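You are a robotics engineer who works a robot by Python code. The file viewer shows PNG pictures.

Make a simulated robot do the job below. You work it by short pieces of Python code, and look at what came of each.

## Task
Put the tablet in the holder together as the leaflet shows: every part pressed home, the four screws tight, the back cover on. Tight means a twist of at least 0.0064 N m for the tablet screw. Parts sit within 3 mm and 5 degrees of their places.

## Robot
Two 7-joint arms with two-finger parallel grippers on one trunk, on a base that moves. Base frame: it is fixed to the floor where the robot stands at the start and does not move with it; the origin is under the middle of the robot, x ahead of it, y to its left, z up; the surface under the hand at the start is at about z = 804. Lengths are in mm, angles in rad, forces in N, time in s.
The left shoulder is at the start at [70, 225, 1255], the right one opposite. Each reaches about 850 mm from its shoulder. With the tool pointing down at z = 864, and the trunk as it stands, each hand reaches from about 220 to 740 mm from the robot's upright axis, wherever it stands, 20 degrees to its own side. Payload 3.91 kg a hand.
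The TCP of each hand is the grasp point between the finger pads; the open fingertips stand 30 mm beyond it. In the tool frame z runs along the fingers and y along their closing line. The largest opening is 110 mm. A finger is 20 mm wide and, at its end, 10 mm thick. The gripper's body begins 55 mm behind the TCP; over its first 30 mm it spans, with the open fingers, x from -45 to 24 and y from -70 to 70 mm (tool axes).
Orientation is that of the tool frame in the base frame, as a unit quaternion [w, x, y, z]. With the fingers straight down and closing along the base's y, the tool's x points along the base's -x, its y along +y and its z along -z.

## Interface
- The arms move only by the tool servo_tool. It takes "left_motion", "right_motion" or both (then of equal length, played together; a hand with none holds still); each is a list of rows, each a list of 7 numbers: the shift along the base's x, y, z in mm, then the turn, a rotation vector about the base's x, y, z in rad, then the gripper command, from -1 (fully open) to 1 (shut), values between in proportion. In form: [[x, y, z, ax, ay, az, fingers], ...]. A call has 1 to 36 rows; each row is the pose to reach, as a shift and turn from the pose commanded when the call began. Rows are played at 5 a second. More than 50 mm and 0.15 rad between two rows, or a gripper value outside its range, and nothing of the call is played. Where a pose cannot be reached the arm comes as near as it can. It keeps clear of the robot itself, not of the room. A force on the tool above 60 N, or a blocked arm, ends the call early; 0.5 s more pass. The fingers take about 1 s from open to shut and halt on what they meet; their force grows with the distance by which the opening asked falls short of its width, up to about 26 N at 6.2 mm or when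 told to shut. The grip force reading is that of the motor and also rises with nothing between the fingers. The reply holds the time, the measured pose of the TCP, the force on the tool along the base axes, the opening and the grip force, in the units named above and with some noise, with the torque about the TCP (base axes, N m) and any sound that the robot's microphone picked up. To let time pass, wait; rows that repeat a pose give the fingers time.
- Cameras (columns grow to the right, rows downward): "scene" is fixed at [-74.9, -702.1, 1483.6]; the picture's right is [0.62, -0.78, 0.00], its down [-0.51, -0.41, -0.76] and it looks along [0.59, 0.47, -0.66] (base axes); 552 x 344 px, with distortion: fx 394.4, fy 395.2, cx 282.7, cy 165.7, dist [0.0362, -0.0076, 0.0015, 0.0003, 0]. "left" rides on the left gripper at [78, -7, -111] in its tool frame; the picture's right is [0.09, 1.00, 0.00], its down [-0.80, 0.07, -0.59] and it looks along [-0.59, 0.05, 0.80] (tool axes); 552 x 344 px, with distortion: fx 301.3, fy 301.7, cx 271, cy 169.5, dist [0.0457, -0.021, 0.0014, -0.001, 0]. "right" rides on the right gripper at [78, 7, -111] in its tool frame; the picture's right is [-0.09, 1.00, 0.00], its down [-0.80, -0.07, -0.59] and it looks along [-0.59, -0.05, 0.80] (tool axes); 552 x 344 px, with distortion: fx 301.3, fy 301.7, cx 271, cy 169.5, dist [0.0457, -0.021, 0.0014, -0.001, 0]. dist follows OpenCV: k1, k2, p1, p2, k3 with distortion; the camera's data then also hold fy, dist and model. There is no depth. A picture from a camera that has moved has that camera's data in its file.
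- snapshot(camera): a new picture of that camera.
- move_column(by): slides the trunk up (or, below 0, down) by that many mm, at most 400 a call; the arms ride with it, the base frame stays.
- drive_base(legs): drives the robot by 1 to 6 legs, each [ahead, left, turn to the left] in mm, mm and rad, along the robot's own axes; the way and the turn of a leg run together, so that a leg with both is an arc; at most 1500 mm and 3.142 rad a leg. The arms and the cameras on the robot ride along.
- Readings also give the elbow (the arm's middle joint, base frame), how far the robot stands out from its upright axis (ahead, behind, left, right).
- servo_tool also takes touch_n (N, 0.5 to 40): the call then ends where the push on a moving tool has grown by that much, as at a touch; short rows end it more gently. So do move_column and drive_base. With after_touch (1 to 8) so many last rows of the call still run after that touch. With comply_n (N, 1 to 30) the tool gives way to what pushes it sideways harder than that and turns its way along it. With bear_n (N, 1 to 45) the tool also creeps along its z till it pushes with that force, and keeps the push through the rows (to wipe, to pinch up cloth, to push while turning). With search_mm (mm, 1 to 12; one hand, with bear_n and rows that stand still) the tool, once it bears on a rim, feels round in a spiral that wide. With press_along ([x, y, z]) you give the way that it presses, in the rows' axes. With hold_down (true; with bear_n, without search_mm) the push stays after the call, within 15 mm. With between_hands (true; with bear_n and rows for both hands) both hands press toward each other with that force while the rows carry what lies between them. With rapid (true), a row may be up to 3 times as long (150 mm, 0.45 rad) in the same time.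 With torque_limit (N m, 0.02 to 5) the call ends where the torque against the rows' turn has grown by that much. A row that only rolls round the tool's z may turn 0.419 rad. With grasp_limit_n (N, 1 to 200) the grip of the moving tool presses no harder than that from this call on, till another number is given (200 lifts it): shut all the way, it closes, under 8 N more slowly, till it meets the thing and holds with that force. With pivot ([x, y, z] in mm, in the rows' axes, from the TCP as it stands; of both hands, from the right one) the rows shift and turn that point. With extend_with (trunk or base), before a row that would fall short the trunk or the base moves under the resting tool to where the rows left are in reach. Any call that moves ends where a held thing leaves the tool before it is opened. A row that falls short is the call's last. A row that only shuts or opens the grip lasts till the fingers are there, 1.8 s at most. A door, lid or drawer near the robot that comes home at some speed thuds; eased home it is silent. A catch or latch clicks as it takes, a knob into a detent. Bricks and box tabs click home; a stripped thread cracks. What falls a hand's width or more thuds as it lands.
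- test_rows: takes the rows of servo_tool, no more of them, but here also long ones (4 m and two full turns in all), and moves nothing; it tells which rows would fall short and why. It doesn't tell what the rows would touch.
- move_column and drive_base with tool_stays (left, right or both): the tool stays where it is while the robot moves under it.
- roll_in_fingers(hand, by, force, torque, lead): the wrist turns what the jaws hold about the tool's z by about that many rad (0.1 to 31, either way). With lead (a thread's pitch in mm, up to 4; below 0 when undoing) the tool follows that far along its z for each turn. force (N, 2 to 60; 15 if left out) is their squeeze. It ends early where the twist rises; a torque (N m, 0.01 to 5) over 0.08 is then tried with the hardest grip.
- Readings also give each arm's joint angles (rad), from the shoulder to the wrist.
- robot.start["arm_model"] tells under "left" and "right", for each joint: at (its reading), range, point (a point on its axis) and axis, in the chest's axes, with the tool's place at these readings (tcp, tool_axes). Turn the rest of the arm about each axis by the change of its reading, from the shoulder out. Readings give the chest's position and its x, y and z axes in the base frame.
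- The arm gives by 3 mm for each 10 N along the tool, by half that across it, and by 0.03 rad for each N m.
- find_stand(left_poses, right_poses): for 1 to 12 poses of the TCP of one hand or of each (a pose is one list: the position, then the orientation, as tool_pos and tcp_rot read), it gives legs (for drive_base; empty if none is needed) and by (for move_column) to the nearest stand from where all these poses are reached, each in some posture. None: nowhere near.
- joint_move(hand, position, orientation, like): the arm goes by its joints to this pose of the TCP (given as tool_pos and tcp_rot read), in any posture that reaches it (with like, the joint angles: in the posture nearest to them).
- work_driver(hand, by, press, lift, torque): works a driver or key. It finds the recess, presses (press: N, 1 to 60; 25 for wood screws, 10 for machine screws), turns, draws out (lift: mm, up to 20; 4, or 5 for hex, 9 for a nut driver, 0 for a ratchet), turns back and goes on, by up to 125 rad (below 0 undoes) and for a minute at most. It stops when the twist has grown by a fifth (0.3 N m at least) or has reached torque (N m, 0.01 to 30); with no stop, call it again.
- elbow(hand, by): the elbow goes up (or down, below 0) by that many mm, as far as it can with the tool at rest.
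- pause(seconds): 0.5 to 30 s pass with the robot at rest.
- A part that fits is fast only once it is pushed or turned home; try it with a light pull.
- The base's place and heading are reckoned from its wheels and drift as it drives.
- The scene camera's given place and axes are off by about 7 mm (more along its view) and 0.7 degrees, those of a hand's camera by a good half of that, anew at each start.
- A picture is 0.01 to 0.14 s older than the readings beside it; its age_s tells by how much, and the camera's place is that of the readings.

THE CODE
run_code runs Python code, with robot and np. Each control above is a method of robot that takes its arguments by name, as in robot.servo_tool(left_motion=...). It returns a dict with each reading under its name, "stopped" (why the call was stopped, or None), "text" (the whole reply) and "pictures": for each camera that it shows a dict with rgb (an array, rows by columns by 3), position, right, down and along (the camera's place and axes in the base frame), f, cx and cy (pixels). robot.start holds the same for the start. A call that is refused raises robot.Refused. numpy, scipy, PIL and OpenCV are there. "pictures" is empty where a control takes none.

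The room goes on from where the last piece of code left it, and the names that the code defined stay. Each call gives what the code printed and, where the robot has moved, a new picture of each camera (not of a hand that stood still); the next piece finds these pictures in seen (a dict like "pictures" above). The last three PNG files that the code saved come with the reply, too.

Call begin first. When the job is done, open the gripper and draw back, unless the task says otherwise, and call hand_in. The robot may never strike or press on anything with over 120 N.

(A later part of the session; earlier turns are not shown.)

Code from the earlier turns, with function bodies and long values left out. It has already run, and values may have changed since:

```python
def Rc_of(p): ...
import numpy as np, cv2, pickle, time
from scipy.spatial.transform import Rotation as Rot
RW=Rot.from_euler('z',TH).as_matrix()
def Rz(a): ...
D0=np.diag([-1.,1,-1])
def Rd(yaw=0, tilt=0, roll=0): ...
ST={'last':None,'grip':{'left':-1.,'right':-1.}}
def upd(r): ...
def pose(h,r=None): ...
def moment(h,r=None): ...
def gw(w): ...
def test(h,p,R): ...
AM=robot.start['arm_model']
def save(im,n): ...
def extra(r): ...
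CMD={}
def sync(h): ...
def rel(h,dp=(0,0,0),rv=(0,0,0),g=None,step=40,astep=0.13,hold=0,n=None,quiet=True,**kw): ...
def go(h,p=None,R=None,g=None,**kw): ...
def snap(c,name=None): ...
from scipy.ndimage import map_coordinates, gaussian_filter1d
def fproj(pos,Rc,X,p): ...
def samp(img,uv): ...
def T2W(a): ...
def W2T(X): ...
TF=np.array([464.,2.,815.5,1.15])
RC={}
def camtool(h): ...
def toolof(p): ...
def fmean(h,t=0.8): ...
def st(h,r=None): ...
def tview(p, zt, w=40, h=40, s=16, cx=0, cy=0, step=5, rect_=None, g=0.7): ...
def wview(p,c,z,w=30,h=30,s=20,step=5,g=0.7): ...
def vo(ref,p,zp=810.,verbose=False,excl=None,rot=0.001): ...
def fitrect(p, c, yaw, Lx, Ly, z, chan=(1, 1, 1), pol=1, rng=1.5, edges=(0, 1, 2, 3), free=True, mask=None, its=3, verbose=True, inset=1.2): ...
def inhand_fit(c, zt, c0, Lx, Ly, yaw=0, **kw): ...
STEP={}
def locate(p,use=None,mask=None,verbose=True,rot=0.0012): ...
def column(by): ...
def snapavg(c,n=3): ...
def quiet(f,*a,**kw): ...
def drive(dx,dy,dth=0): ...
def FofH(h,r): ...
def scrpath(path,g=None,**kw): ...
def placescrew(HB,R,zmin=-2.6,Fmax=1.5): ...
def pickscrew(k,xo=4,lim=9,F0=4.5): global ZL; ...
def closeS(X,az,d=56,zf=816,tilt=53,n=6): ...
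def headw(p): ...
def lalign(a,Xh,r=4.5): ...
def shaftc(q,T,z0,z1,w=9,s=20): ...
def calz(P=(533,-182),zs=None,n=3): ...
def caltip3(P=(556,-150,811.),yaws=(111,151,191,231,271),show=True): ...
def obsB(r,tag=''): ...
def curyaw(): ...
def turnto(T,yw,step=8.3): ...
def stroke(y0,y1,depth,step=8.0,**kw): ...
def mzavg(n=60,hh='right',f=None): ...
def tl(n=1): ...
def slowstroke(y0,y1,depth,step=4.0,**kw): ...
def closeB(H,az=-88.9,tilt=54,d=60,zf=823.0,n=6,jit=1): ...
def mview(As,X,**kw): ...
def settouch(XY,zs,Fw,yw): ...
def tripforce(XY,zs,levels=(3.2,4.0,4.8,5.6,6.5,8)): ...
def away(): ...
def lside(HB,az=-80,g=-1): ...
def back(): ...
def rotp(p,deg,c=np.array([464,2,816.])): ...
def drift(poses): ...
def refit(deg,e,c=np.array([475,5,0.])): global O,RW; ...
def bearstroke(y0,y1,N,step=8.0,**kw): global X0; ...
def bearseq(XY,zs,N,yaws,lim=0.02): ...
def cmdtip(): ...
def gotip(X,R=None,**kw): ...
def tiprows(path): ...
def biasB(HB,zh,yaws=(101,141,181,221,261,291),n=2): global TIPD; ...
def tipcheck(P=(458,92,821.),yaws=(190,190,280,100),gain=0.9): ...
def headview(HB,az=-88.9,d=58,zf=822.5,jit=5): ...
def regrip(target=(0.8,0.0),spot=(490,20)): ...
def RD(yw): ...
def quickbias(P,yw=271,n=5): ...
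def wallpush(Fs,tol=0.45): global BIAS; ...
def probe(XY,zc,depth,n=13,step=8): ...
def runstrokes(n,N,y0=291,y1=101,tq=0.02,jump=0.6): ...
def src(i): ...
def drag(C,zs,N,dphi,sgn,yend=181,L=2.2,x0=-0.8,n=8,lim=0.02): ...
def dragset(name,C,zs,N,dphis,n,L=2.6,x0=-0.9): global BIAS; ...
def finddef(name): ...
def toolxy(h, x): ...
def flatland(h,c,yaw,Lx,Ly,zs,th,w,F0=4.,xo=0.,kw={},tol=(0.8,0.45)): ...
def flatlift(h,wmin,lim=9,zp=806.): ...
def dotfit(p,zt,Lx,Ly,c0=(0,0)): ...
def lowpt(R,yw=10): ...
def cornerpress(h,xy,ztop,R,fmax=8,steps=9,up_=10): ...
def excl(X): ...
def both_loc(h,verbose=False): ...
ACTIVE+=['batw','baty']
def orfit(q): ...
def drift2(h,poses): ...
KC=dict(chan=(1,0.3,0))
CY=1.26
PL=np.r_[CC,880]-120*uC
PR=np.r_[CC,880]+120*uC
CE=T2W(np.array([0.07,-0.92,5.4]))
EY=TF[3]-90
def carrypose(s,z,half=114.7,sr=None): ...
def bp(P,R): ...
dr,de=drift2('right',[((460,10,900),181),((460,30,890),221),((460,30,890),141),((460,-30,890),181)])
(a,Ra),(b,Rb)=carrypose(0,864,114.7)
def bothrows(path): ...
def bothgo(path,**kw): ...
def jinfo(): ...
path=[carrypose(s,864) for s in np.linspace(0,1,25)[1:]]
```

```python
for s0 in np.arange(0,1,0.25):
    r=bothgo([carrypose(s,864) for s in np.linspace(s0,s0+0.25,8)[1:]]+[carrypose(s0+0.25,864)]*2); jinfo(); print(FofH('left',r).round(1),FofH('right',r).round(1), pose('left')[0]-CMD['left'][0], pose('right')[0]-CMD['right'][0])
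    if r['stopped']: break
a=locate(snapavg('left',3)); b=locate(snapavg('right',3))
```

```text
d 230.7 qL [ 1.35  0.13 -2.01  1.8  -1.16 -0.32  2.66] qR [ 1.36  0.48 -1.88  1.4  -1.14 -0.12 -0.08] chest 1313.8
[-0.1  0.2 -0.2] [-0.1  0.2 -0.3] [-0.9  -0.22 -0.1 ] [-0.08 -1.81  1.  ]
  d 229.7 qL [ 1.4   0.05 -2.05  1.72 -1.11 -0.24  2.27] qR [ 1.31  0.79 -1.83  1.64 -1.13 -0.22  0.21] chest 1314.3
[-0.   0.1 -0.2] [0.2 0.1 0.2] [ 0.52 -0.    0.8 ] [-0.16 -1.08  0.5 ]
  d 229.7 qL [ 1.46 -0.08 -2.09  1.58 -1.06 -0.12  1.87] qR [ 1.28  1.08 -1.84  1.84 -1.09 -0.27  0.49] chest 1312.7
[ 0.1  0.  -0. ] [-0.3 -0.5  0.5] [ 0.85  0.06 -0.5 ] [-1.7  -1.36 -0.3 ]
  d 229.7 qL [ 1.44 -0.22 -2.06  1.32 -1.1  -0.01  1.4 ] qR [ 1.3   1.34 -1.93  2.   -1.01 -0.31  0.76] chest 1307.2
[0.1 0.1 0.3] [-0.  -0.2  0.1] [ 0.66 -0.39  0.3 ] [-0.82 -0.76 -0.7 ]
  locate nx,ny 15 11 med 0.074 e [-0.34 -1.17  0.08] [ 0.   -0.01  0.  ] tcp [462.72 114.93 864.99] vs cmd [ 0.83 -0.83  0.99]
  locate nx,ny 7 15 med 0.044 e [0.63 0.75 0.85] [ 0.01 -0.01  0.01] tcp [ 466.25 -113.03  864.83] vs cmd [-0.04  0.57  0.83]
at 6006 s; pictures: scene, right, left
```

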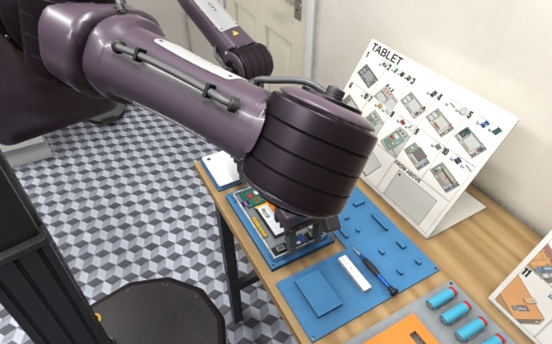

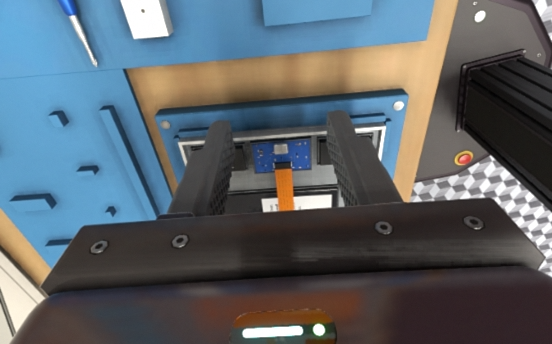

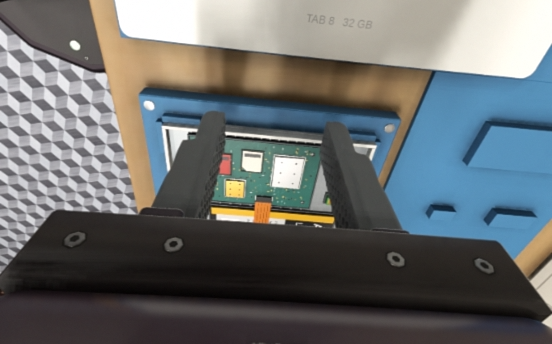

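```python
ST['grip']['left']=1; ST['grip']['right']=1
r=bothgo([carrypose(1,864,118)]*6,grasp_limit_n=10); r=bothgo([carrypose(1,z,118) for z in (860,856,853,853,853)],touch_n=4)
REF={}
for hh in ('left','right'):
    q=locate(snapavg(hh,5),use=ACTIVE+['cflex','cblue'][:0]); REF[hh]=q
    xw=fitrect(q,CE[:2],TF[3],124.7,209.4,821.1,chan=(1,0,-.35),edges=(0,1),free=True,inset=8)
save(np.vstack([np.rot90(wview(REF['left'],(462,106),821.2,50,170,7,10)),np.rot90(wview(REF['right'],(466,-104),821.2,50,170,7,10))]),'a.png')
st('left'); st('right')
```

```text
locate nx,ny 22 0 med 0.036 e [ 0.54  0.23 -0.3 ] [-0.   -0.01 -0.01] tcp [462.49 119.12 853.5 ] vs cmd [0.67 0.06 0.5 ]
  rect [464.05   1.08   1.1  124.56 209.4 ] n [5 5 0 0] med 0.017
  locate nx,ny 28 25 med 0.051 e [-0.34  0.35 -0.17] [-0.02  0.02 -0.  ] tcp [ 466.12 -116.47  853.46] vs cmd [-0.23  0.42  0.46]
  rect [463.96   1.08   1.19 124.54 209.4 ] n [5 4 0 0] med 0.014
left t 6009.2 p [462.7 119.3 851.8] ypr [-88.9  -0.   -0.4] F [-0.6  0.5  0.1] M [-0.04  0.01  0.  ] w 0.0 gf 11.1 q5,7 -1.122 1.347
right t 6009.2 p [ 465.3 -117.3  852. ] ypr [91.1 -0.1 -0.2] F [ 0.1  0.5 -0.3] M [0.01 0.01 0.03] w 0.2 gf 13.6 q5,7 -0.981 0.742
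at 6009 s; pictures: scene, right, left, a.png
```

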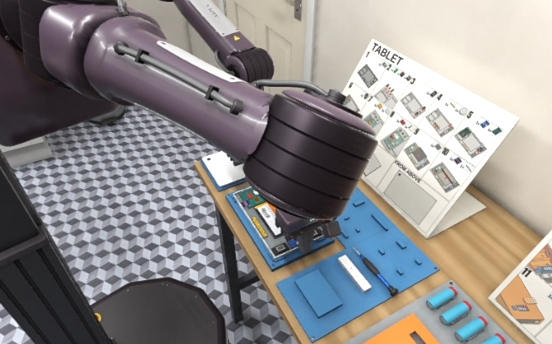

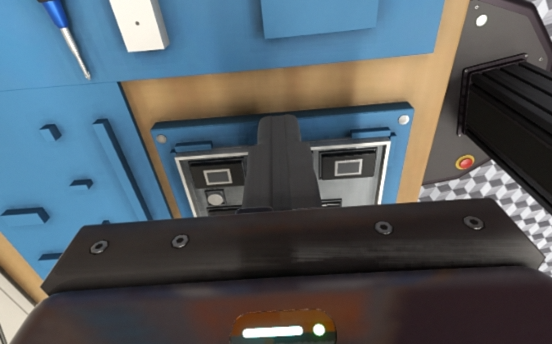

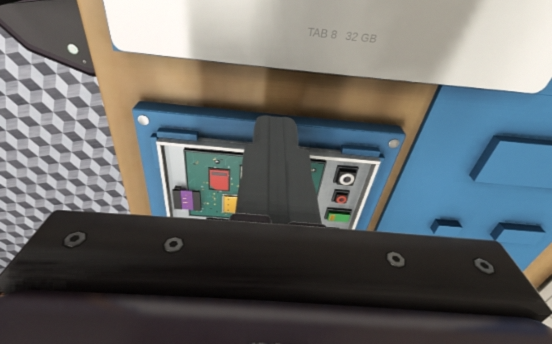

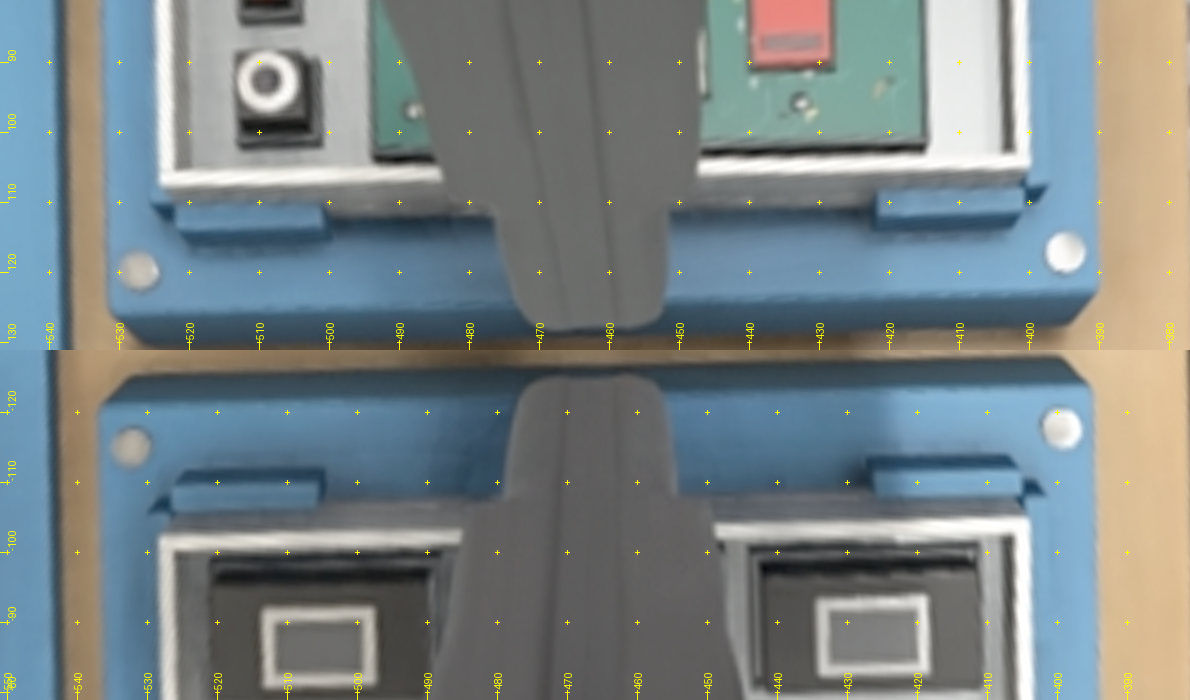

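```python
def endband(q,sg):
    out=[]
    for xs in (np.arange(-55,-28,1.),np.arange(30,56,1.)):
        ys=np.arange(99.5,109,0.05)*sg; X=np.stack(np.broadcast_arrays(xs[:,None]+0.07,ys[None,:]-0.92,5.35),-1)
        g=samp(np.asarray(q['rgb']).astype(float)[...,0],fproj(q['position'],Rc_of(q),T2W(X),q)).mean(0); d=gaussian_filter1d(g,4,order=1)
        i0=d[:100].argmax(); i1=70+d[70:150].argmin(); out.append((abs(ys[i0]),abs(ys[i1])))
    return np.array(out)
for hh,sg in (('left',1),('right',-1)):
    e=endband(REF[hh],sg); print(hh,e.ravel(),e.mean())
```

```text
left [102.9  105.1  103.15 105.3 ] 104.11249999999974
right [101.9  104.85 102.55 104.75] 103.51249999999978
at 6009 s; pictures: none, as the robot has not moved
```

```python
REF['left']['position']=REF['left']['position']+[0,-0.45,0]
ST['grip']['left']=gw(40); ST['grip']['right']=gw(40)
r=bothgo([carrypose(1,z,118) for z in (858,864,864,864,864)],grasp_limit_n=200)
r=bothgo([carrypose(s,864,118) for s in np.linspace(1,0,25)[1:]]+[carrypose(0,864,118)]*2); jinfo()
r=bothgo([carrypose(0,z,119) for z in (858,852,849,849,849)]); jinfo()
def coverin(hh,zt,x0=10.,n=3,verbose=True):
    q=snapavg(hh,n); x=inhand_fit(q,zt,(x0+104.6,0),209.2,124.5,edges=(0,2,3),inset=6,rng=3,verbose=False,**KC)
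    return q,x
def endfit(q,zt,x0,y0=0.,chan=(1,.3,0)):
    # near edge and the two long edges close to it, in tool axes
    pos,Rc=camtool(q['cam']); w=dict(q); w['position']=D0@pos; w['right'],w['down'],w['along']=(D0@Rc).T
    x=fitrect(w,(x0+25,y0),0,50,124.5,[-zt-0.9,-zt,-zt-.2,-zt-.2],chan=chan,edges=(0,2,3),inset=6,rng=3,verbose=False,its=4)
    return np.array([x[0]-x[3]/2,x[1],x[2],x[4]])
ims=[]
for hh in ('left','right'):
    q=snapavg(hh,3); zt=toolof(q)[0][2]-814.1; e=endfit(q,zt,14.4); print(hh,toolof(q)[0],'zt',zt,'edge,y,yaw,width',e); ims.append(tview(q,zt,150,60,8,cx=20,step=10))
save(np.vstack(ims),'a.png')
```

```text
d 236.5 qL [ 1.19  0.22 -1.83  1.81 -1.32 -0.45  2.98] qR [ 1.4   0.13 -1.96  1.08 -1.12  0.04 -0.4 ] chest 1309.7
  d 237.2 qL [ 1.16  0.22 -1.85  1.78 -1.29 -0.47  2.94] qR [ 1.38  0.11 -1.98  1.04 -1.1   0.04 -0.42] chest 1309.7
left [367.67 210.77 848.98] zt 34.879117654069205 edge,y,yaw,width [ 13.32  -0.19  -0.13 124.44]
right [604.77 215.84 847.99] zt 33.893118932513744 edge,y,yaw,width [ 12.75   0.92  -0.21 123.55]
at 6018 s; pictures: scene, right, left, a.png
```

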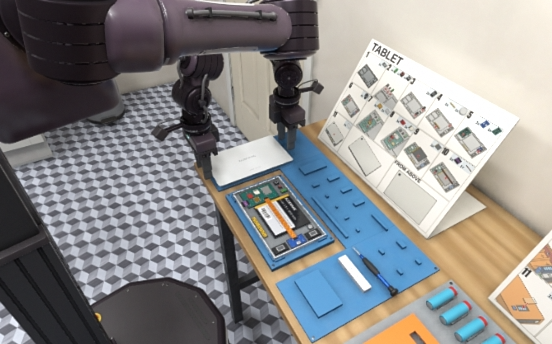

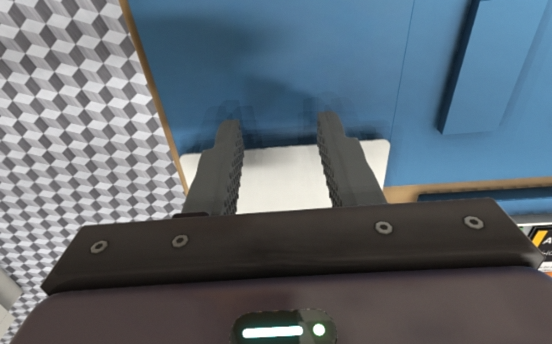

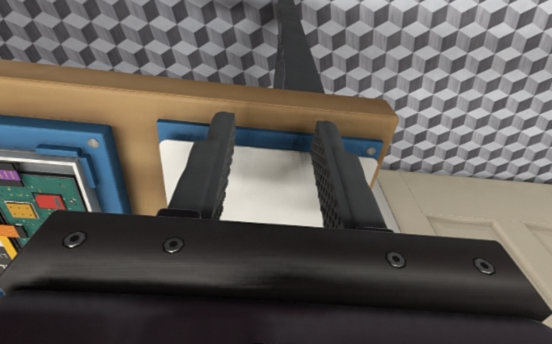

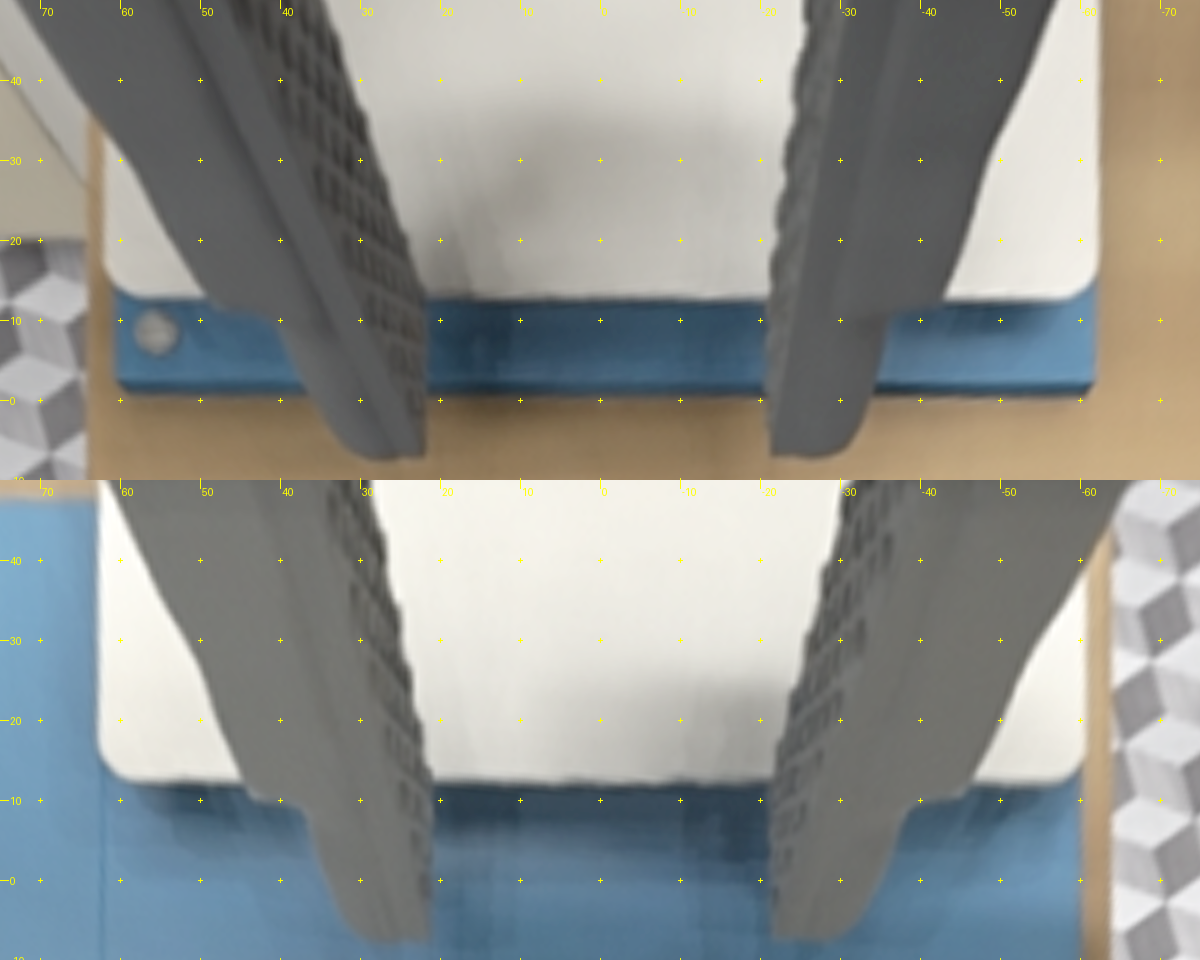

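```python
WREF={'left':124.5,'right':124.0}
def endstate(hh,zt,x0,y0=0.,n=2):
    q=snapavg(hh,n)
    for i in range(2):
        e=endfit(q,zt,x0,y0); zt=(111+zt)*WREF[hh]/e[3]-111; x0,y0=e[0],e[1]
    e=endfit(q,zt,x0,y0); print('  ',hh,'edge %.2f y %.2f yaw %.2f zt %.2f'%(e[0],e[1],e[2],zt),'tcp',toolof(q)[0]); return q,e,zt
rel('right',toolxy('right',(0,0.9)),hold=1)
for hh in ('left','right'):
    rel(hh,(0,0,-7.8),step=2,hold=1,touch_n=3); q,e,zt=endstate(hh,27,13)
    rel(hh,toolxy(hh,(e[0]-11.3,e[1]))+[0,0,26.5-zt],hold=2); q,e,zt=endstate(hh,26.5,11.3); print(fmean(hh,0.6))
jinfo()
```

```text
left edge 13.99 y -0.25 yaw -0.19 zt 27.02 tcp [367.51 210.15 840.62]
   left edge 11.09 y 0.30 yaw -0.13 zt 26.92 tcp [370.67 210.53 840.94]
[-0.28 -0.14  0.08]
   right edge 13.01 y 0.19 yaw -0.01 zt 26.97 tcp [605.21 214.67 840.31]
   right edge 11.88 y 0.71 yaw -0.15 zt 26.12 tcp [604.3  214.42 840.2 ]
[-0.21 -0.07 -0.04]
  d 232.9 qL [ 1.17  0.22 -1.87  1.76 -1.26 -0.46  2.93] qR [ 1.38  0.1  -2.01  1.03 -1.07  0.06 -0.41] chest 1307.4
at 6023 s; pictures: scene, right, left
```

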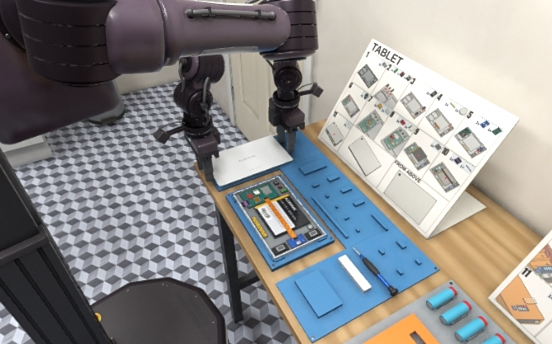

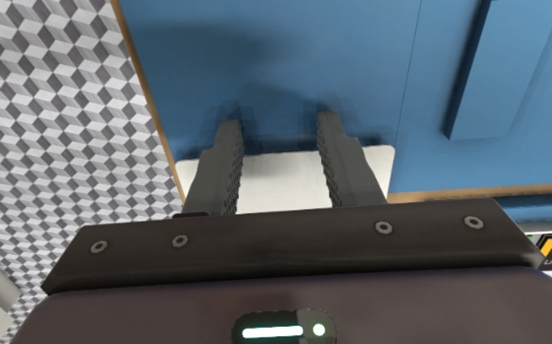

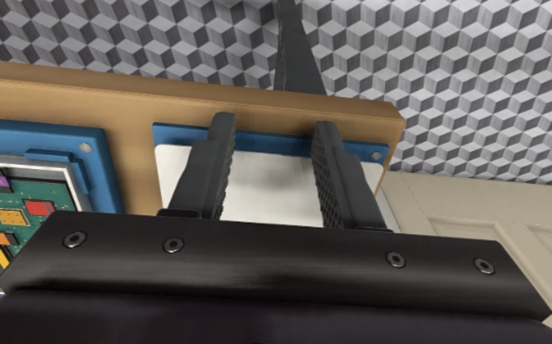

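```python
def axis():
    u=CMD['right'][0]-CMD['left'][0]; u[2]=0; return u/np.linalg.norm(u)
def both(dl,dr,n=2,hold=3,**kw):
    a,Ra=CMD['left']; b,Rb=CMD['right']; dl=np.array(dl,float); dr=np.array(dr,float)
    path=[((a+dl*(i+1)/n,Ra),(b+dr*(i+1)/n,Rb)) for i in range(n)]; path+=[path[-1]]*hold
    r=bothgo(path,**kw); return r
def sq(r,tag=''):
    u=axis(); FL=FofH('left',r); FR=FofH('right',r); N=(FR@u-FL@u)/2; print('  %s squeeze %.1f'%(tag,N),'FL',FL.round(1),'FR',FR.round(1),'Mz',moment('left',r)[2].round(2),moment('right',r)[2].round(2)); return N
u=axis()
N=sq(both(u*1.4,-u*2.2+toolxy('right',(0,0.5))))
for i in range(6):
    d=np.clip((11-N)/2.8/2,-1,1.0)
    if abs(11-N)<1.5: break
    N=sq(both(u*d,-u*d))
SL=endstate('left',26.7,10); SR=endstate('right',26.3,10)
```

```text
squeeze 1.5 FL [-1.7 -0.2  0.2] FR [ 1.3  0.6 -0.1] Mz -0.09 -0.03
   squeeze 3.0 FL [-3.  -0.9 -0.1] FR [ 2.9  0.5 -0.4] Mz -0.1 -0.08
   squeeze 4.9 FL [-5.  -0.6 -0.2] FR [ 4.8  1.  -0.5] Mz -0.04 -0.06
   squeeze 7.2 FL [-7.4 -0.3 -0.3] FR [ 6.9  0.6 -0.5] Mz 0.0 -0.02
   squeeze 8.7 FL [-8.8 -1.  -0.5] FR [ 8.6  1.  -0.4] Mz -0.08 -0.06
   squeeze 8.7 FL [-8.7 -0.6  0.2] FR [8.6 0.9 0.1] Mz -0.07 -0.04
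   squeeze 10.1 FL [-10.   -0.8  -0.2] FR [10.1  0.8 -0.1] Mz -0.08 -0.07
   left edge 9.76 y -0.17 yaw -0.03 zt 26.07 tcp [372.02 210.58 841.07]
   right edge 9.89 y 0.41 yaw 0.16 zt 26.19 tcp [601.11 213.77 842.5 ]
at 6031 s; pictures: scene
```

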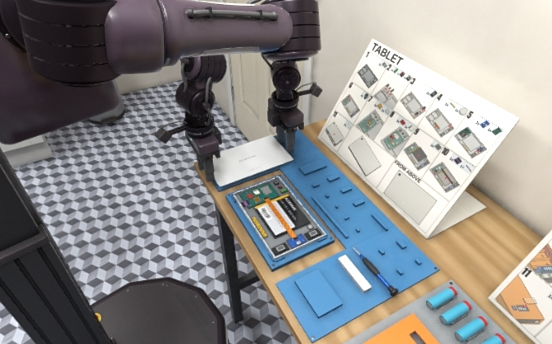

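```python
N=sq(both(u*0.7,-u*0.7))
N=sq(both((0,0,5),(0,0,5),n=6))
SL=endstate('left',26.1,9.8); SR=endstate('right',26.2,9.9)
r=upd(robot.pause(seconds=6)); extra(r); sq(r)
SL=endstate('left',26.1,9.8); SR=endstate('right',26.2,9.9)
```

```text
squeeze 12.0 FL [-11.9  -0.3  -0. ] FR [12.1  0.4  0. ] Mz -0.02 -0.03
   squeeze 11.9 FL [-11.8  -0.2  -0.2] FR [12.   0.4 -0.3] Mz -0.05 -0.02
   left edge 9.68 y -0.18 yaw -0.00 zt 26.06 tcp [372.61 209.63 845.59]
   right edge 9.70 y 0.37 yaw 0.19 zt 26.02 tcp [601.7  213.53 847.03]
   squeeze 11.9 FL [-11.9  -0.6  -0.1] FR [11.9  0.6 -0.1] Mz -0.05 -0.01
   left edge 9.69 y -0.19 yaw -0.01 zt 26.06 tcp [372.61 209.61 845.58]
   right edge 9.71 y 0.36 yaw 0.17 zt 26.02 tcp [601.7  213.55 847.03]
at 6040 s; pictures: scene, right, left
```

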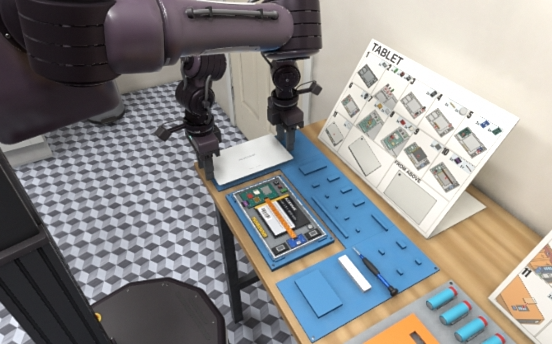

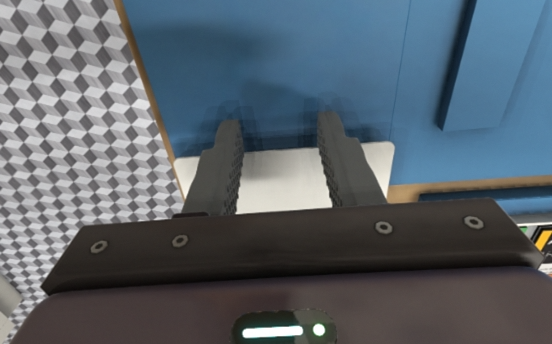

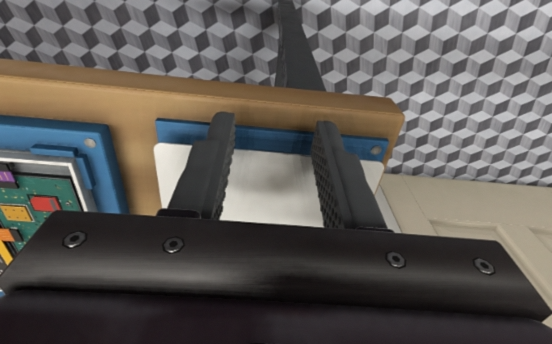

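```python
N=sq(both((0,0,14),(0,0,14),n=7,hold=2))
def rigid(dp,deg,n,hold=2,c=None,**kw):
    a,Ra=CMD['left']; b,Rb=CMD['right']; c=(a+b)/2 if c is None else c; path=[]
    for i in range(n):
        s=(i+1)/n; s=s*s*(3-2*s)*0.5+0.5*s; M=Rz(deg*s); d=np.array(dp,float)*s
        path.append(((c+d+M@(a-c),M@Ra),(c+d+M@(b-c),M@Rb)))
    return bothgo(path+[path[-1]]*hold,**kw)
c0=np.r_[(pose('left')[0]+pose('right')[0])[:2]/2]; print(c0)
D=np.r_[CE[:2]-c0,0]
for k in range(6):
    r=rigid(D/6,(EY-CY)/6,9); N=sq(r,'stage %d'%k); SL=endstate('left',26.1,9.7,n=1); SR=endstate('right',26.1,9.7,n=1)
    if r['stopped'] or max(SL[2],SR[2])>28: break
    if abs(N-12)>2.5: u=axis(); d=np.clip((12-N)/2.2,-1.5,1.5); sq(both(u*d,-u*d))
jinfo()
```

```text
squeeze 12.1 FL [-12.5  -0.1  -0.5] FR [11.7  0.3  0.4] Mz 0.03 0.0
[487.54 212.1 ]
  stage 0 squeeze 12.6 FL [-12.4   2.8   0.1] FR [11.9 -3.8 -0.4] Mz -0.04 -0.01
   left edge 9.52 y -0.20 yaw 0.15 zt 25.70 tcp [370.99 204.05 859.23]
   right edge 9.51 y 0.34 yaw 0.28 zt 25.86 tcp [594.94 148.9  859.71]
  stage 1 squeeze 12.8 FL [-11.5   6.1   0. ] FR [10.9 -6.2  0.2] Mz -0.06 0.03
   left edge 9.49 y 0.14 yaw -0.49 zt 25.39 tcp [378.6  196.69 858.09]
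   right edge 9.49 y 0.10 yaw 0.29 zt 25.46 tcp [577.7   85.08 859.85]
  stage 2 squeeze 12.2 FL [-9.   7.7 -0.2] FR [ 9.6 -8.2 -0.1] Mz -0.11 -0.1
   left edge 9.61 y 0.06 yaw -0.49 zt 25.52 tcp [393.58 185.76 858.44]
   right edge 9.42 y 0.08 yaw 0.20 zt 25.25 tcp [557.2   25.73 858.97]
  stage 3 squeeze 12.3 FL [-7.5 10.  -0.3] FR [  6.5 -10.2  -0.3] Mz -0.15 -0.12
   left edge 9.71 y 0.14 yaw -0.51 zt 25.60 tcp [412.65 169.13 858.2 ]
   right edge 9.39 y 0.03 yaw 0.31 zt 25.20 tcp [528.4  -27.57 859.75]
  stage 4 squeeze 11.3 FL [-4.6 10.3 -0.4] FR [  4.7 -10.6  -0.3] Mz -0.24 -0.17
   left edge 9.84 y -0.39 yaw -0.81 zt 25.82 tcp [437.59 145.49 859.16]
   right edge 9.66 y -0.09 yaw -0.19 zt 25.16 tcp [498.12 -74.69 858.84]
  stage 5 squeeze 9.9 FL [-1.4  9.9 -0.3] FR [ 1.3 -9.8 -0.5] Mz -0.21 -0.1
   left edge 9.90 y -0.41 yaw -0.51 zt 26.03 tcp [461.89 114.72 859.34]
   right edge 9.54 y 0.04 yaw 0.13 zt 25.17 tcp [ 464.64 -113.83  858.87]
  d 227.5 qL [ 1.39 -0.22 -2.01  1.28 -1.14 -0.06  1.35] qR [ 1.29  1.32 -1.94  1.99 -1.01 -0.32  0.78] chest 1306.1
at 6056 s; pictures: scene, right, left
```

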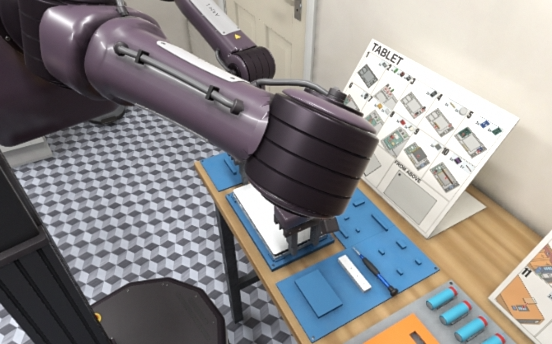

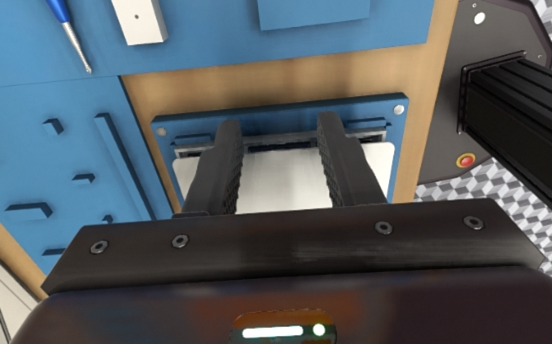

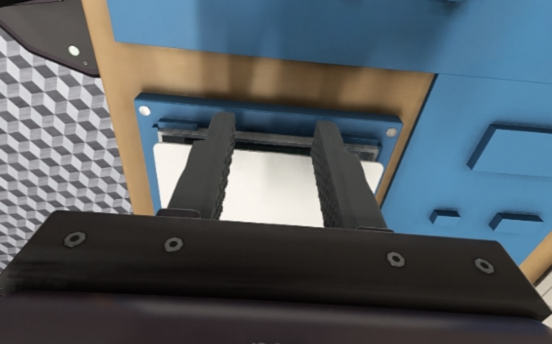

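```python
def exclC(X):
    T=(X[:,:2]-CE[:2])@Rz(TF[3])[:2,:2]
    return ((np.abs(T[:,0])<68)&(np.abs(T[:,1])<107))|(X[:,0]<380)|(X[:,1]>138)
def coverpose(verbose=False,n=2):
    E={}; 
    for hh in ('left','right'):
        q,e,zt=quiet(endstate,hh,25.7,9.7,0.,n); w=vo(REF[hh],q,811.,verbose,excl=exclC); t,R=toolof(w)
        X=t+R@np.array([-e[0],e[1],zt]); E[hh]=(W2T(X)-[0.07,-0.92,0],t[2],w)
    L_,R_=E['left'][0],E['right'][0]
    print('  cover: left end x %.2f y %.2f top %.2f | right end x %.2f y %.2f top %.2f | dy %.2f  tips %.2f %.2f'%(L_[0],L_[1],L_[2]+815.77,R_[0],R_[1],R_[2]+815.77,(L_[1]+R_[1])/2,E['left'][1]-30,E['right'][1]-30))
    return E
N=sq(both((0,0,-5.5),(0,0,-5.5),n=4,touch_n=3))
E=coverpose(True)
save(np.vstack([np.rot90(wview(E['left'][2],(462,106),821.2,40,170,7,10)),np.rot90(wview(E['right'][2],(466,-104),821.2,40,170,7,10))]),'a.png')
```

```text
squeeze 10.1 FL [-1.6 10.2 -0.3] FR [ 1.5 -9.9 -0.2] Mz -0.24 -0.15
  vo n 10 med px 0.14 e [-0.37 -0.6   0.22] [-0.   -0.03 -0.03] tcp [462.67 115.2  853.31]
  vo n 20 med px 0.1 e [-0.16  0.12  0.54] [-0.03  0.04  0.04] tcp [ 464.32 -113.18  854.4 ]
  cover: left end x 0.21 y 104.46 top 827.20 | right end x -1.90 y -105.03 top 829.03 | dy -0.28  tips 823.31 824.40
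at 6058 s; pictures: scene, right, left, a.png
```

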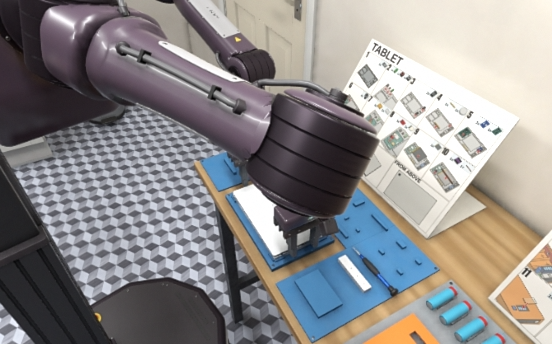

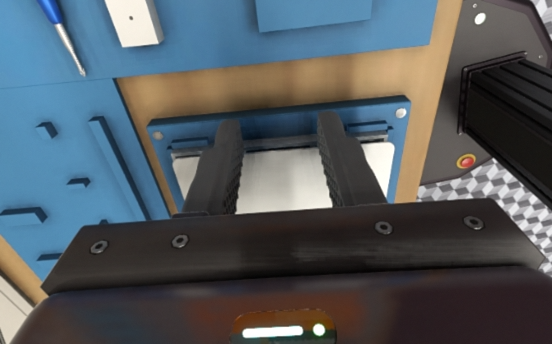

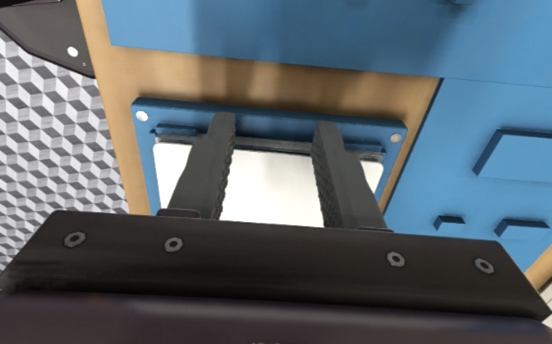

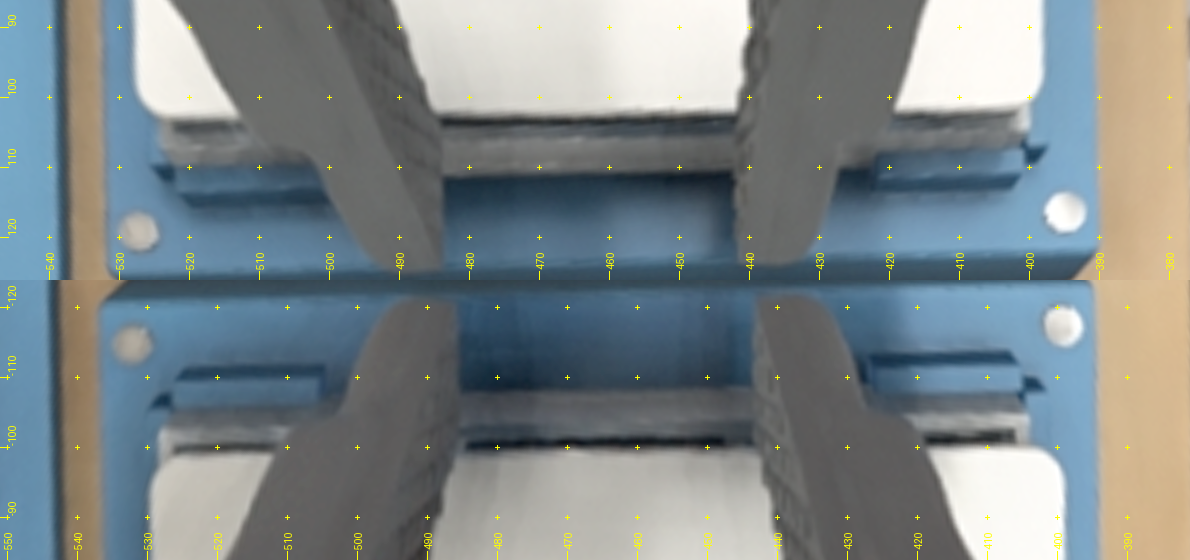

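```python
def align(ztip,tol=0.22,tries=10,gain=0.85):
    for i in range(tries):
        E=coverpose(); L_,R_=E['left'][0],E['right'][0]; dy=(L_[1]+R_[1])/2; zl,zr=E['left'][1]-30,E['right'][1]-30
        if max(abs(L_[0]),abs(R_[0]),abs(dy))<tol and abs(zl-ztip)<0.6 and abs(zr-ztip)<0.6: return E,True
        M=Rz(TF[3]); dl=M@np.array([-L_[0],-dy,0])*gain+[0,0,(ztip-zl)*0.9]; dr=M@np.array([-R_[0],-dy,0])*gain+[0,0,(ztip-zr)*0.9]
        dyaw=np.degrees((L_[0]-R_[0])/209)*gain
        for hh in ('left','right'): pass
        a,Ra=CMD['left']; b,Rb=CMD['right']; Y=Rz(dyaw)
        r=bothgo([((a+dl,Y@Ra),(b+dr,Y@Rb))]*3); sq(r)
    return E,False
E,ok=align(822.0); print(ok)
```

```text
cover: left end x 0.20 y 104.46 top 827.20 | right end x -1.90 y -105.04 top 829.03 | dy -0.29  tips 823.31 824.39
   squeeze 10.1 FL [-1.9  9.9 -0.2] FR [  2.1 -10.2  -0.2] Mz -0.27 -0.2
  cover: left end x -0.04 y 104.47 top 825.75 | right end x -0.72 y -104.54 top 826.65 | dy -0.03  tips 821.92 821.87
   squeeze 10.5 FL [-1.8 10.6 -0. ] FR [  1.5 -10.3  -0. ] Mz -0.23 -0.13
  cover: left end x 0.33 y 104.62 top 825.96 | right end x 0.09 y -104.46 top 826.50 | dy 0.08  tips 822.16 821.62
   squeeze 10.8 FL [-2.2 10.9  0.1] FR [  2.2 -10.5  -0.1] Mz -0.22 -0.21
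  cover: left end x 0.74 y 104.70 top 826.33 | right end x 0.26 y -104.47 top 826.43 | dy 0.12  tips 822.49 821.60
   squeeze 10.1 FL [-2.1 10.1 -0.3] FR [ 2.2 -9.9 -0.1] Mz -0.18 -0.24
  cover: left end x -0.42 y 104.40 top 825.88 | right end x 0.10 y -104.87 top 827.31 | dy -0.24  tips 821.85 822.60
   squeeze 10.9 FL [-2.  10.7  0.3] FR [  2.  -11.1  -0.2] Mz -0.23 -0.22
  cover: left end x -0.33 y 104.71 top 825.71 | right end x 0.19 y -104.44 top 826.57 | dy 0.13  tips 821.76 821.82
   squeeze 10.0 FL [-1.8 10.  -0.6] FR [  1.5 -10.    0.2] Mz -0.24 -0.15
  cover: left end x -0.22 y 104.46 top 825.78 | right end x -0.72 y -104.79 top 826.96 | dy -0.16  tips 822.00 822.18
   squeeze 10.2 FL [-1.5  9.9  0. ] FR [  1.7 -10.5   0.4] Mz -0.26 -0.16
  cover: left end x 0.14 y 104.45 top 826.04 | right end x -0.15 y -104.74 top 826.38 | dy -0.14  tips 822.28 821.53
True
at 6063 s; pictures: scene
```

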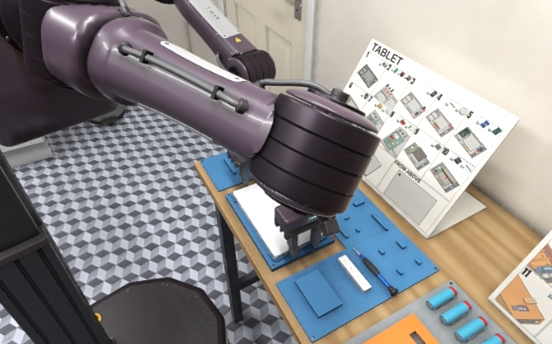

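```python
a,Ra=CMD['left']; b,Rb=CMD['right']; Y=Rz(-0.5); u=axis()
N=sq(bothgo([((a-u*1.5+[0,0,.3],Y@Ra),(b+u*1.5+[0,0,.3],Y@Rb))]*4))
for i in range(4):
    if N<4.6: break
    d=np.clip((N-3.6)/2.2,0.3,1.2); N=sq(both(-u*d,u*d))
E,ok=align(822.0,tol=0.25,tries=14); print(ok)
```

```text
squeeze 7.7 FL [-1.1  7.6 -0.2] FR [ 1.4 -7.7 -0.4] Mz -0.15 -0.12
   squeeze 5.2 FL [-0.9  5.4 -0.2] FR [ 0.9 -4.9 -0.3] Mz -0.14 -0.06
   squeeze 4.6 FL [-0.9  4.6  0.4] FR [ 0.6 -4.6 -0.1] Mz -0.13 -0.1
   squeeze 3.5 FL [-0.9  3.7 -0.3] FR [ 0.9 -3.2 -0.1] Mz -0.1 -0.09
  cover: left end x 0.37 y 104.39 top 826.98 | right end x -0.39 y -104.84 top 826.89 | dy -0.23  tips 823.26 822.08
   squeeze 2.9 FL [-0.5  3.  -0. ] FR [ 0.7 -2.8 -0.2] Mz -0.09 -0.02
  cover: left end x -0.29 y 105.06 top 825.92 | right end x 0.11 y -104.15 top 826.56 | dy 0.46  tips 822.16 821.81
   squeeze 4.0 FL [-0.5  4.1  0.2] FR [ 0.6 -4.  -0.3] Mz -0.06 -0.03
  cover: left end x 0.47 y 104.47 top 825.90 | right end x 0.53 y -104.74 top 827.13 | dy -0.14  tips 822.04 822.48
   squeeze 3.4 FL [-0.5  3.6 -0.3] FR [ 0.7 -3.2  0. ] Mz -0.09 -0.04
  cover: left end x 0.31 y 104.44 top 826.01 | right end x 0.07 y -104.73 top 826.93 | dy -0.15  tips 822.08 822.27
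   squeeze 2.9 FL [-0.4  2.9 -0.4] FR [ 0.5 -3.  -0.2] Mz -0.06 -0.05
  cover: left end x -0.59 y 104.42 top 825.93 | right end x -0.18 y -104.68 top 826.86 | dy -0.13  tips 822.16 822.18
   squeeze 3.3 FL [-1.1  3.3 -0.8] FR [ 0.3 -3.2 -0.1] Mz -0.09 -0.04
  cover: left end x 0.45 y 104.36 top 825.80 | right end x 0.08 y -104.74 top 826.96 | dy -0.19  tips 821.99 822.26
   squeeze 3.3 FL [-0.3  3.4 -0.8] FR [ 0.5 -3.1 -0.1] Mz -0.08 -0.03
  cover: left end x -0.32 y 105.28 top 825.70 | right end x -0.09 y -103.93 top 826.68 | dy 0.68  tips 821.92 822.01
   squeeze 3.2 FL [-0.6  3.2 -0.4] FR [ 0.5 -3.3 -0. ] Mz -0.07 -0.02
  cover: left end x -0.47 y 104.82 top 825.71 | right end x 0.12 y -104.34 top 826.48 | dy 0.24  tips 821.94 821.75
   squeeze 3.1 FL [-0.9  2.9 -0.6] FR [ 0.6 -3.3 -0.2] Mz -0.12 -0.07
  cover: left end x 0.13 y 103.65 top 825.70 | right end x -0.01 y -105.38 top 826.18 | dy -0.87  tips 821.95 821.54
   squeeze 3.9 FL [-0.7  4.   0.6] FR [ 0.8 -3.9  0. ] Mz -0.08 -0.07
  cover: left end x 0.16 y 104.34 top 825.60 | right end x -0.02 y -104.68 top 826.87 | dy -0.17  tips 821.77 822.22
True
at 6074 s; pictures: scene
```

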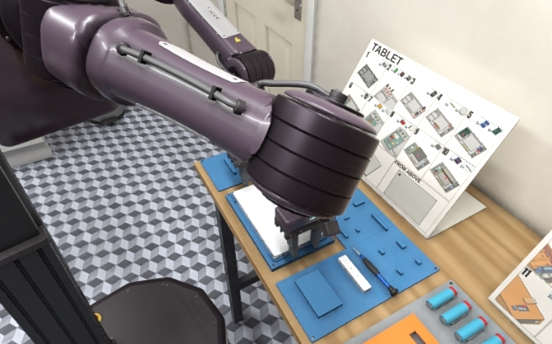

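```python
u=axis(); r=both(-u*3.5,u*3.5,n=3,hold=3); sq(r)
def coverpose2(verbose=False,n=3,ztop=822.6):
    E={}
    for hh in ('left','right'):
        q=snapavg(hh,n); w=vo(REF[hh],q,811.,verbose,excl=exclC); t,R=toolof(w)
        x0=(np.array([*(CE[:2]+(104.6 if hh=='left' else -104.6)*Rz(TF[3])[:2,1]),0])-t)@(-R[:,0]*[1,1,0]); zt=t[2]-ztop
        for i in range(2):
            e=endfit(q,zt,x0); zt=(111+zt)*WREF[hh]/e[3]-111; x0=e[0]
        e=endfit(q,zt,x0); X=t+R@np.array([-e[0],e[1],zt]); E[hh]=(W2T(X)-[0.07,-0.92,0],t[2],w)
    L_,R_=E['left'][0],E['right'][0]
    print('  cover: left end x %.2f y %.2f top %.2f | right end x %.2f y %.2f top %.2f | dy %.2f  tips %.2f %.2f'%(L_[0],L_[1],L_[2]+815.77,R_[0],R_[1],R_[2]+815.77,(L_[1]+R_[1])/2,E['left'][1]-30,E['right'][1]-30))
    return E
E=coverpose2()
save(np.vstack([np.rot90(wview(E['left'][2],(462,106),821.2,40,170,7,10)),np.rot90(wview(E['right'][2],(466,-104),821.2,40,170,7,10))]),'a.png')
```

```text
squeeze 0.3 FL [0.1 0.5 0.2] FR [-0.  -0.1  0.3] Mz -0.02 -0.04
  cover: left end x -0.61 y 104.23 top 822.37 | right end x -0.21 y -104.06 top 822.93 | dy 0.09  tips 822.45 822.28
at 6076 s; pictures: scene, left, a.png
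```

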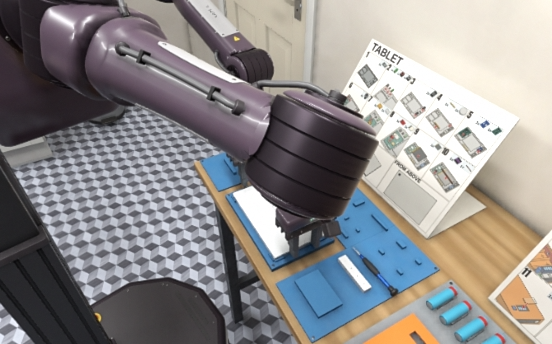

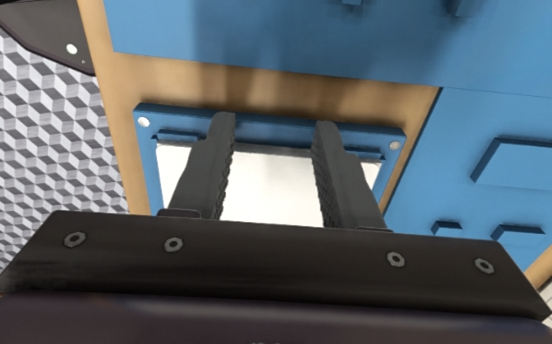

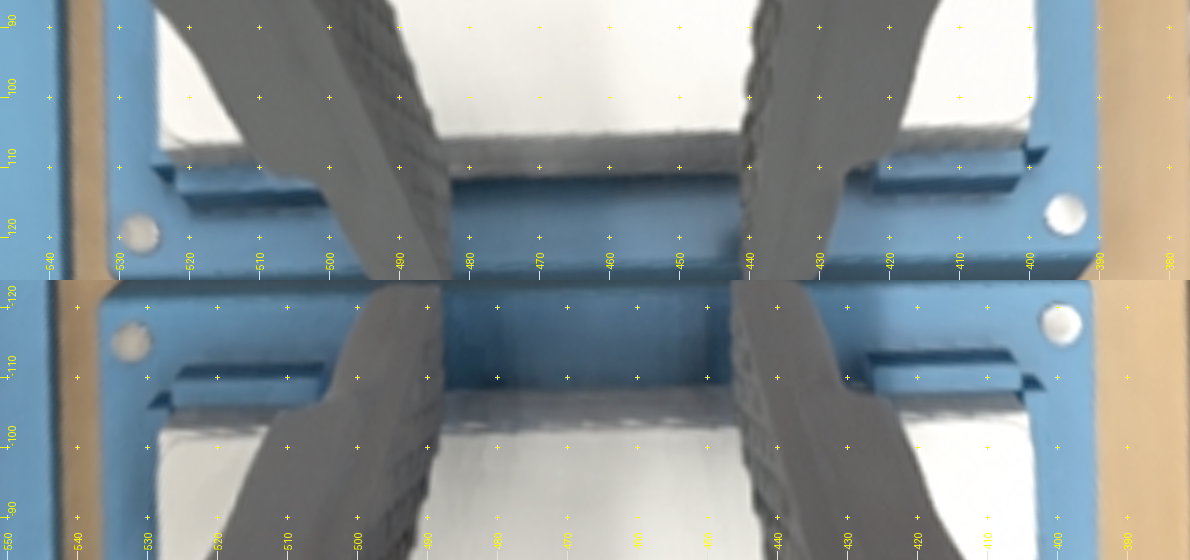

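```python
r=both(-u*6+[0,0,4],u*6+[0,0,4],n=2,hold=0); r=both([0,0,60],[0,0,60],n=4,hold=0)
go('left',(470,380,980),Rd(-30),g=-1)
RC['cover']=RC['wall'].copy(); RC['cover'][4]=6.7; STEP['cover']=STEP['wall']; ACTIVE[:]=['cover']
h='right'; go(h,(464,1,880),Rd(136),g=1,grasp_limit_n=15,hold=3)
def rawloc(h,verbose=False):
    p=snap(h); return p,toolof(p)[0]
def presscover(xy,fmax=12,steps=14,R=None):
    go(h,(xy[0],xy[1],866),R,hold=1); go(h,(xy[0],xy[1],855),step=6,hold=1); z0=CMD[h][0][2]
    for i in range(steps):
        r=rel(h,(0,0,-0.9),hold=2); F=FofH(h,r); print('   press',i,'F',F.round(1),'z',pose(h)[0][2].round(1))
        if F[2]>fmax: break
    rel(h,(0,0,866-CMD[h][0][2]),step=4)
presscover((464,1))
```

```text
press 0 F [ 0.3  0.3 -0.1] z 854.1
   press 1 F [ 0.  -0.1 -0. ] z 854.3
   press 2 F [0.  0.2 0.1] z 852.3
   press 3 F [0.1 0.5 1.2] z 853.1
   >> heard: snap
   press 4 F [0.6 1.6 4.8] z 853.2
   press 5 F [-0.4  0.6  7.5] z 853.1
   press 6 F [-0.5 -0.5 10.4] z 853.1
   press 7 F [-0.9 -0.9 12.8] z 853.1
at 6091 s; pictures: scene, right, left
```

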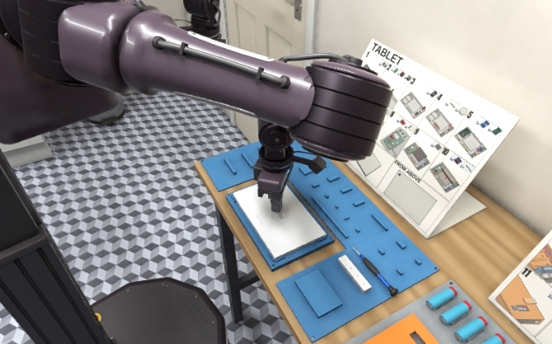

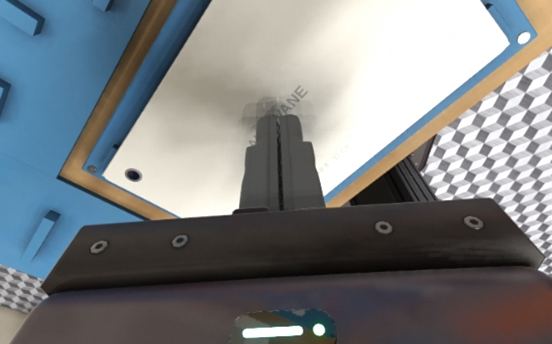

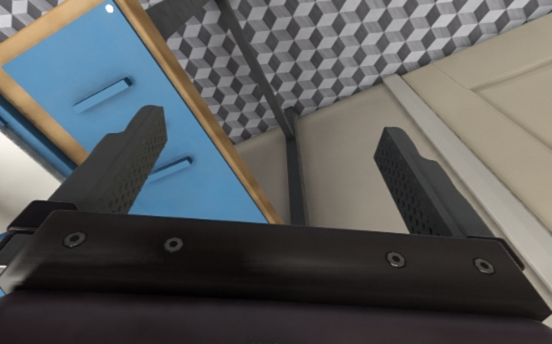

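```python
import io,contextlib
def presscover2(xy,fmax=9,steps=10):
    go(h,(xy[0],xy[1],864),hold=0); go(h,(xy[0],xy[1],854.5),step=6,hold=1); out=[]
    for i in range(steps):
        r=rel(h,(0,0,-1.1),hold=2); F=FofH(h,r); out.append(round(F[2],1))
        if F[2]>fmax: break
    print(np.round(xy,0),out,'z',pose(h)[0][2].round(1)); rel(h,(0,0,864-CMD[h][0][2]),step=4)
for tx,ty in ((46,62),(15,88),(-46,86),(-46,0),(-46,-88),(0,-90),(46,-88),(46,0)):
    presscover2(T2W(np.array([tx,ty-0.9,0.]))[:2])
```

```text
[509.  64.] [np.float64(-0.0), np.float64(-0.2), np.float64(1.3), np.float64(4.6), np.float64(9.6)] z 852.9
[477.  89.] [np.float64(-0.1), np.float64(1.0), np.float64(1.7), np.float64(4.7), np.float64(6.9), np.float64(9.2)] z 852.7
[416.  86.] [np.float64(-0.1), np.float64(-0.2), np.float64(0.8), np.float64(4.3), np.float64(7.1), np.float64(9.7)] z 852.6
[418.   0.] [np.float64(0.1), np.float64(0.2), np.float64(1.9), np.float64(5.3), np.float64(8.2), np.float64(11.1)] z 852.3
[420. -88.] [np.float64(0.3), np.float64(0.8), np.float64(2.2), np.float64(5.2), np.float64(8.0), np.float64(11.4)] z 851.4
[466. -89.] [np.float64(-0.2), np.float64(0.4), np.float64(1.6), np.float64(4.6), np.float64(7.7), np.float64(10.2)] z 852.2
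[512. -86.] [np.float64(0.4), np.float64(0.1), np.float64(2.0), np.float64(5.1), np.float64(8.4), np.float64(10.7)] z 851.4
[510.   2.] [np.float64(-0.0), np.float64(0.0), np.float64(1.3), np.float64(5.2), np.float64(7.5), np.float64(10.1)] z 852.1
at 6150 s; pictures: scene, right
```

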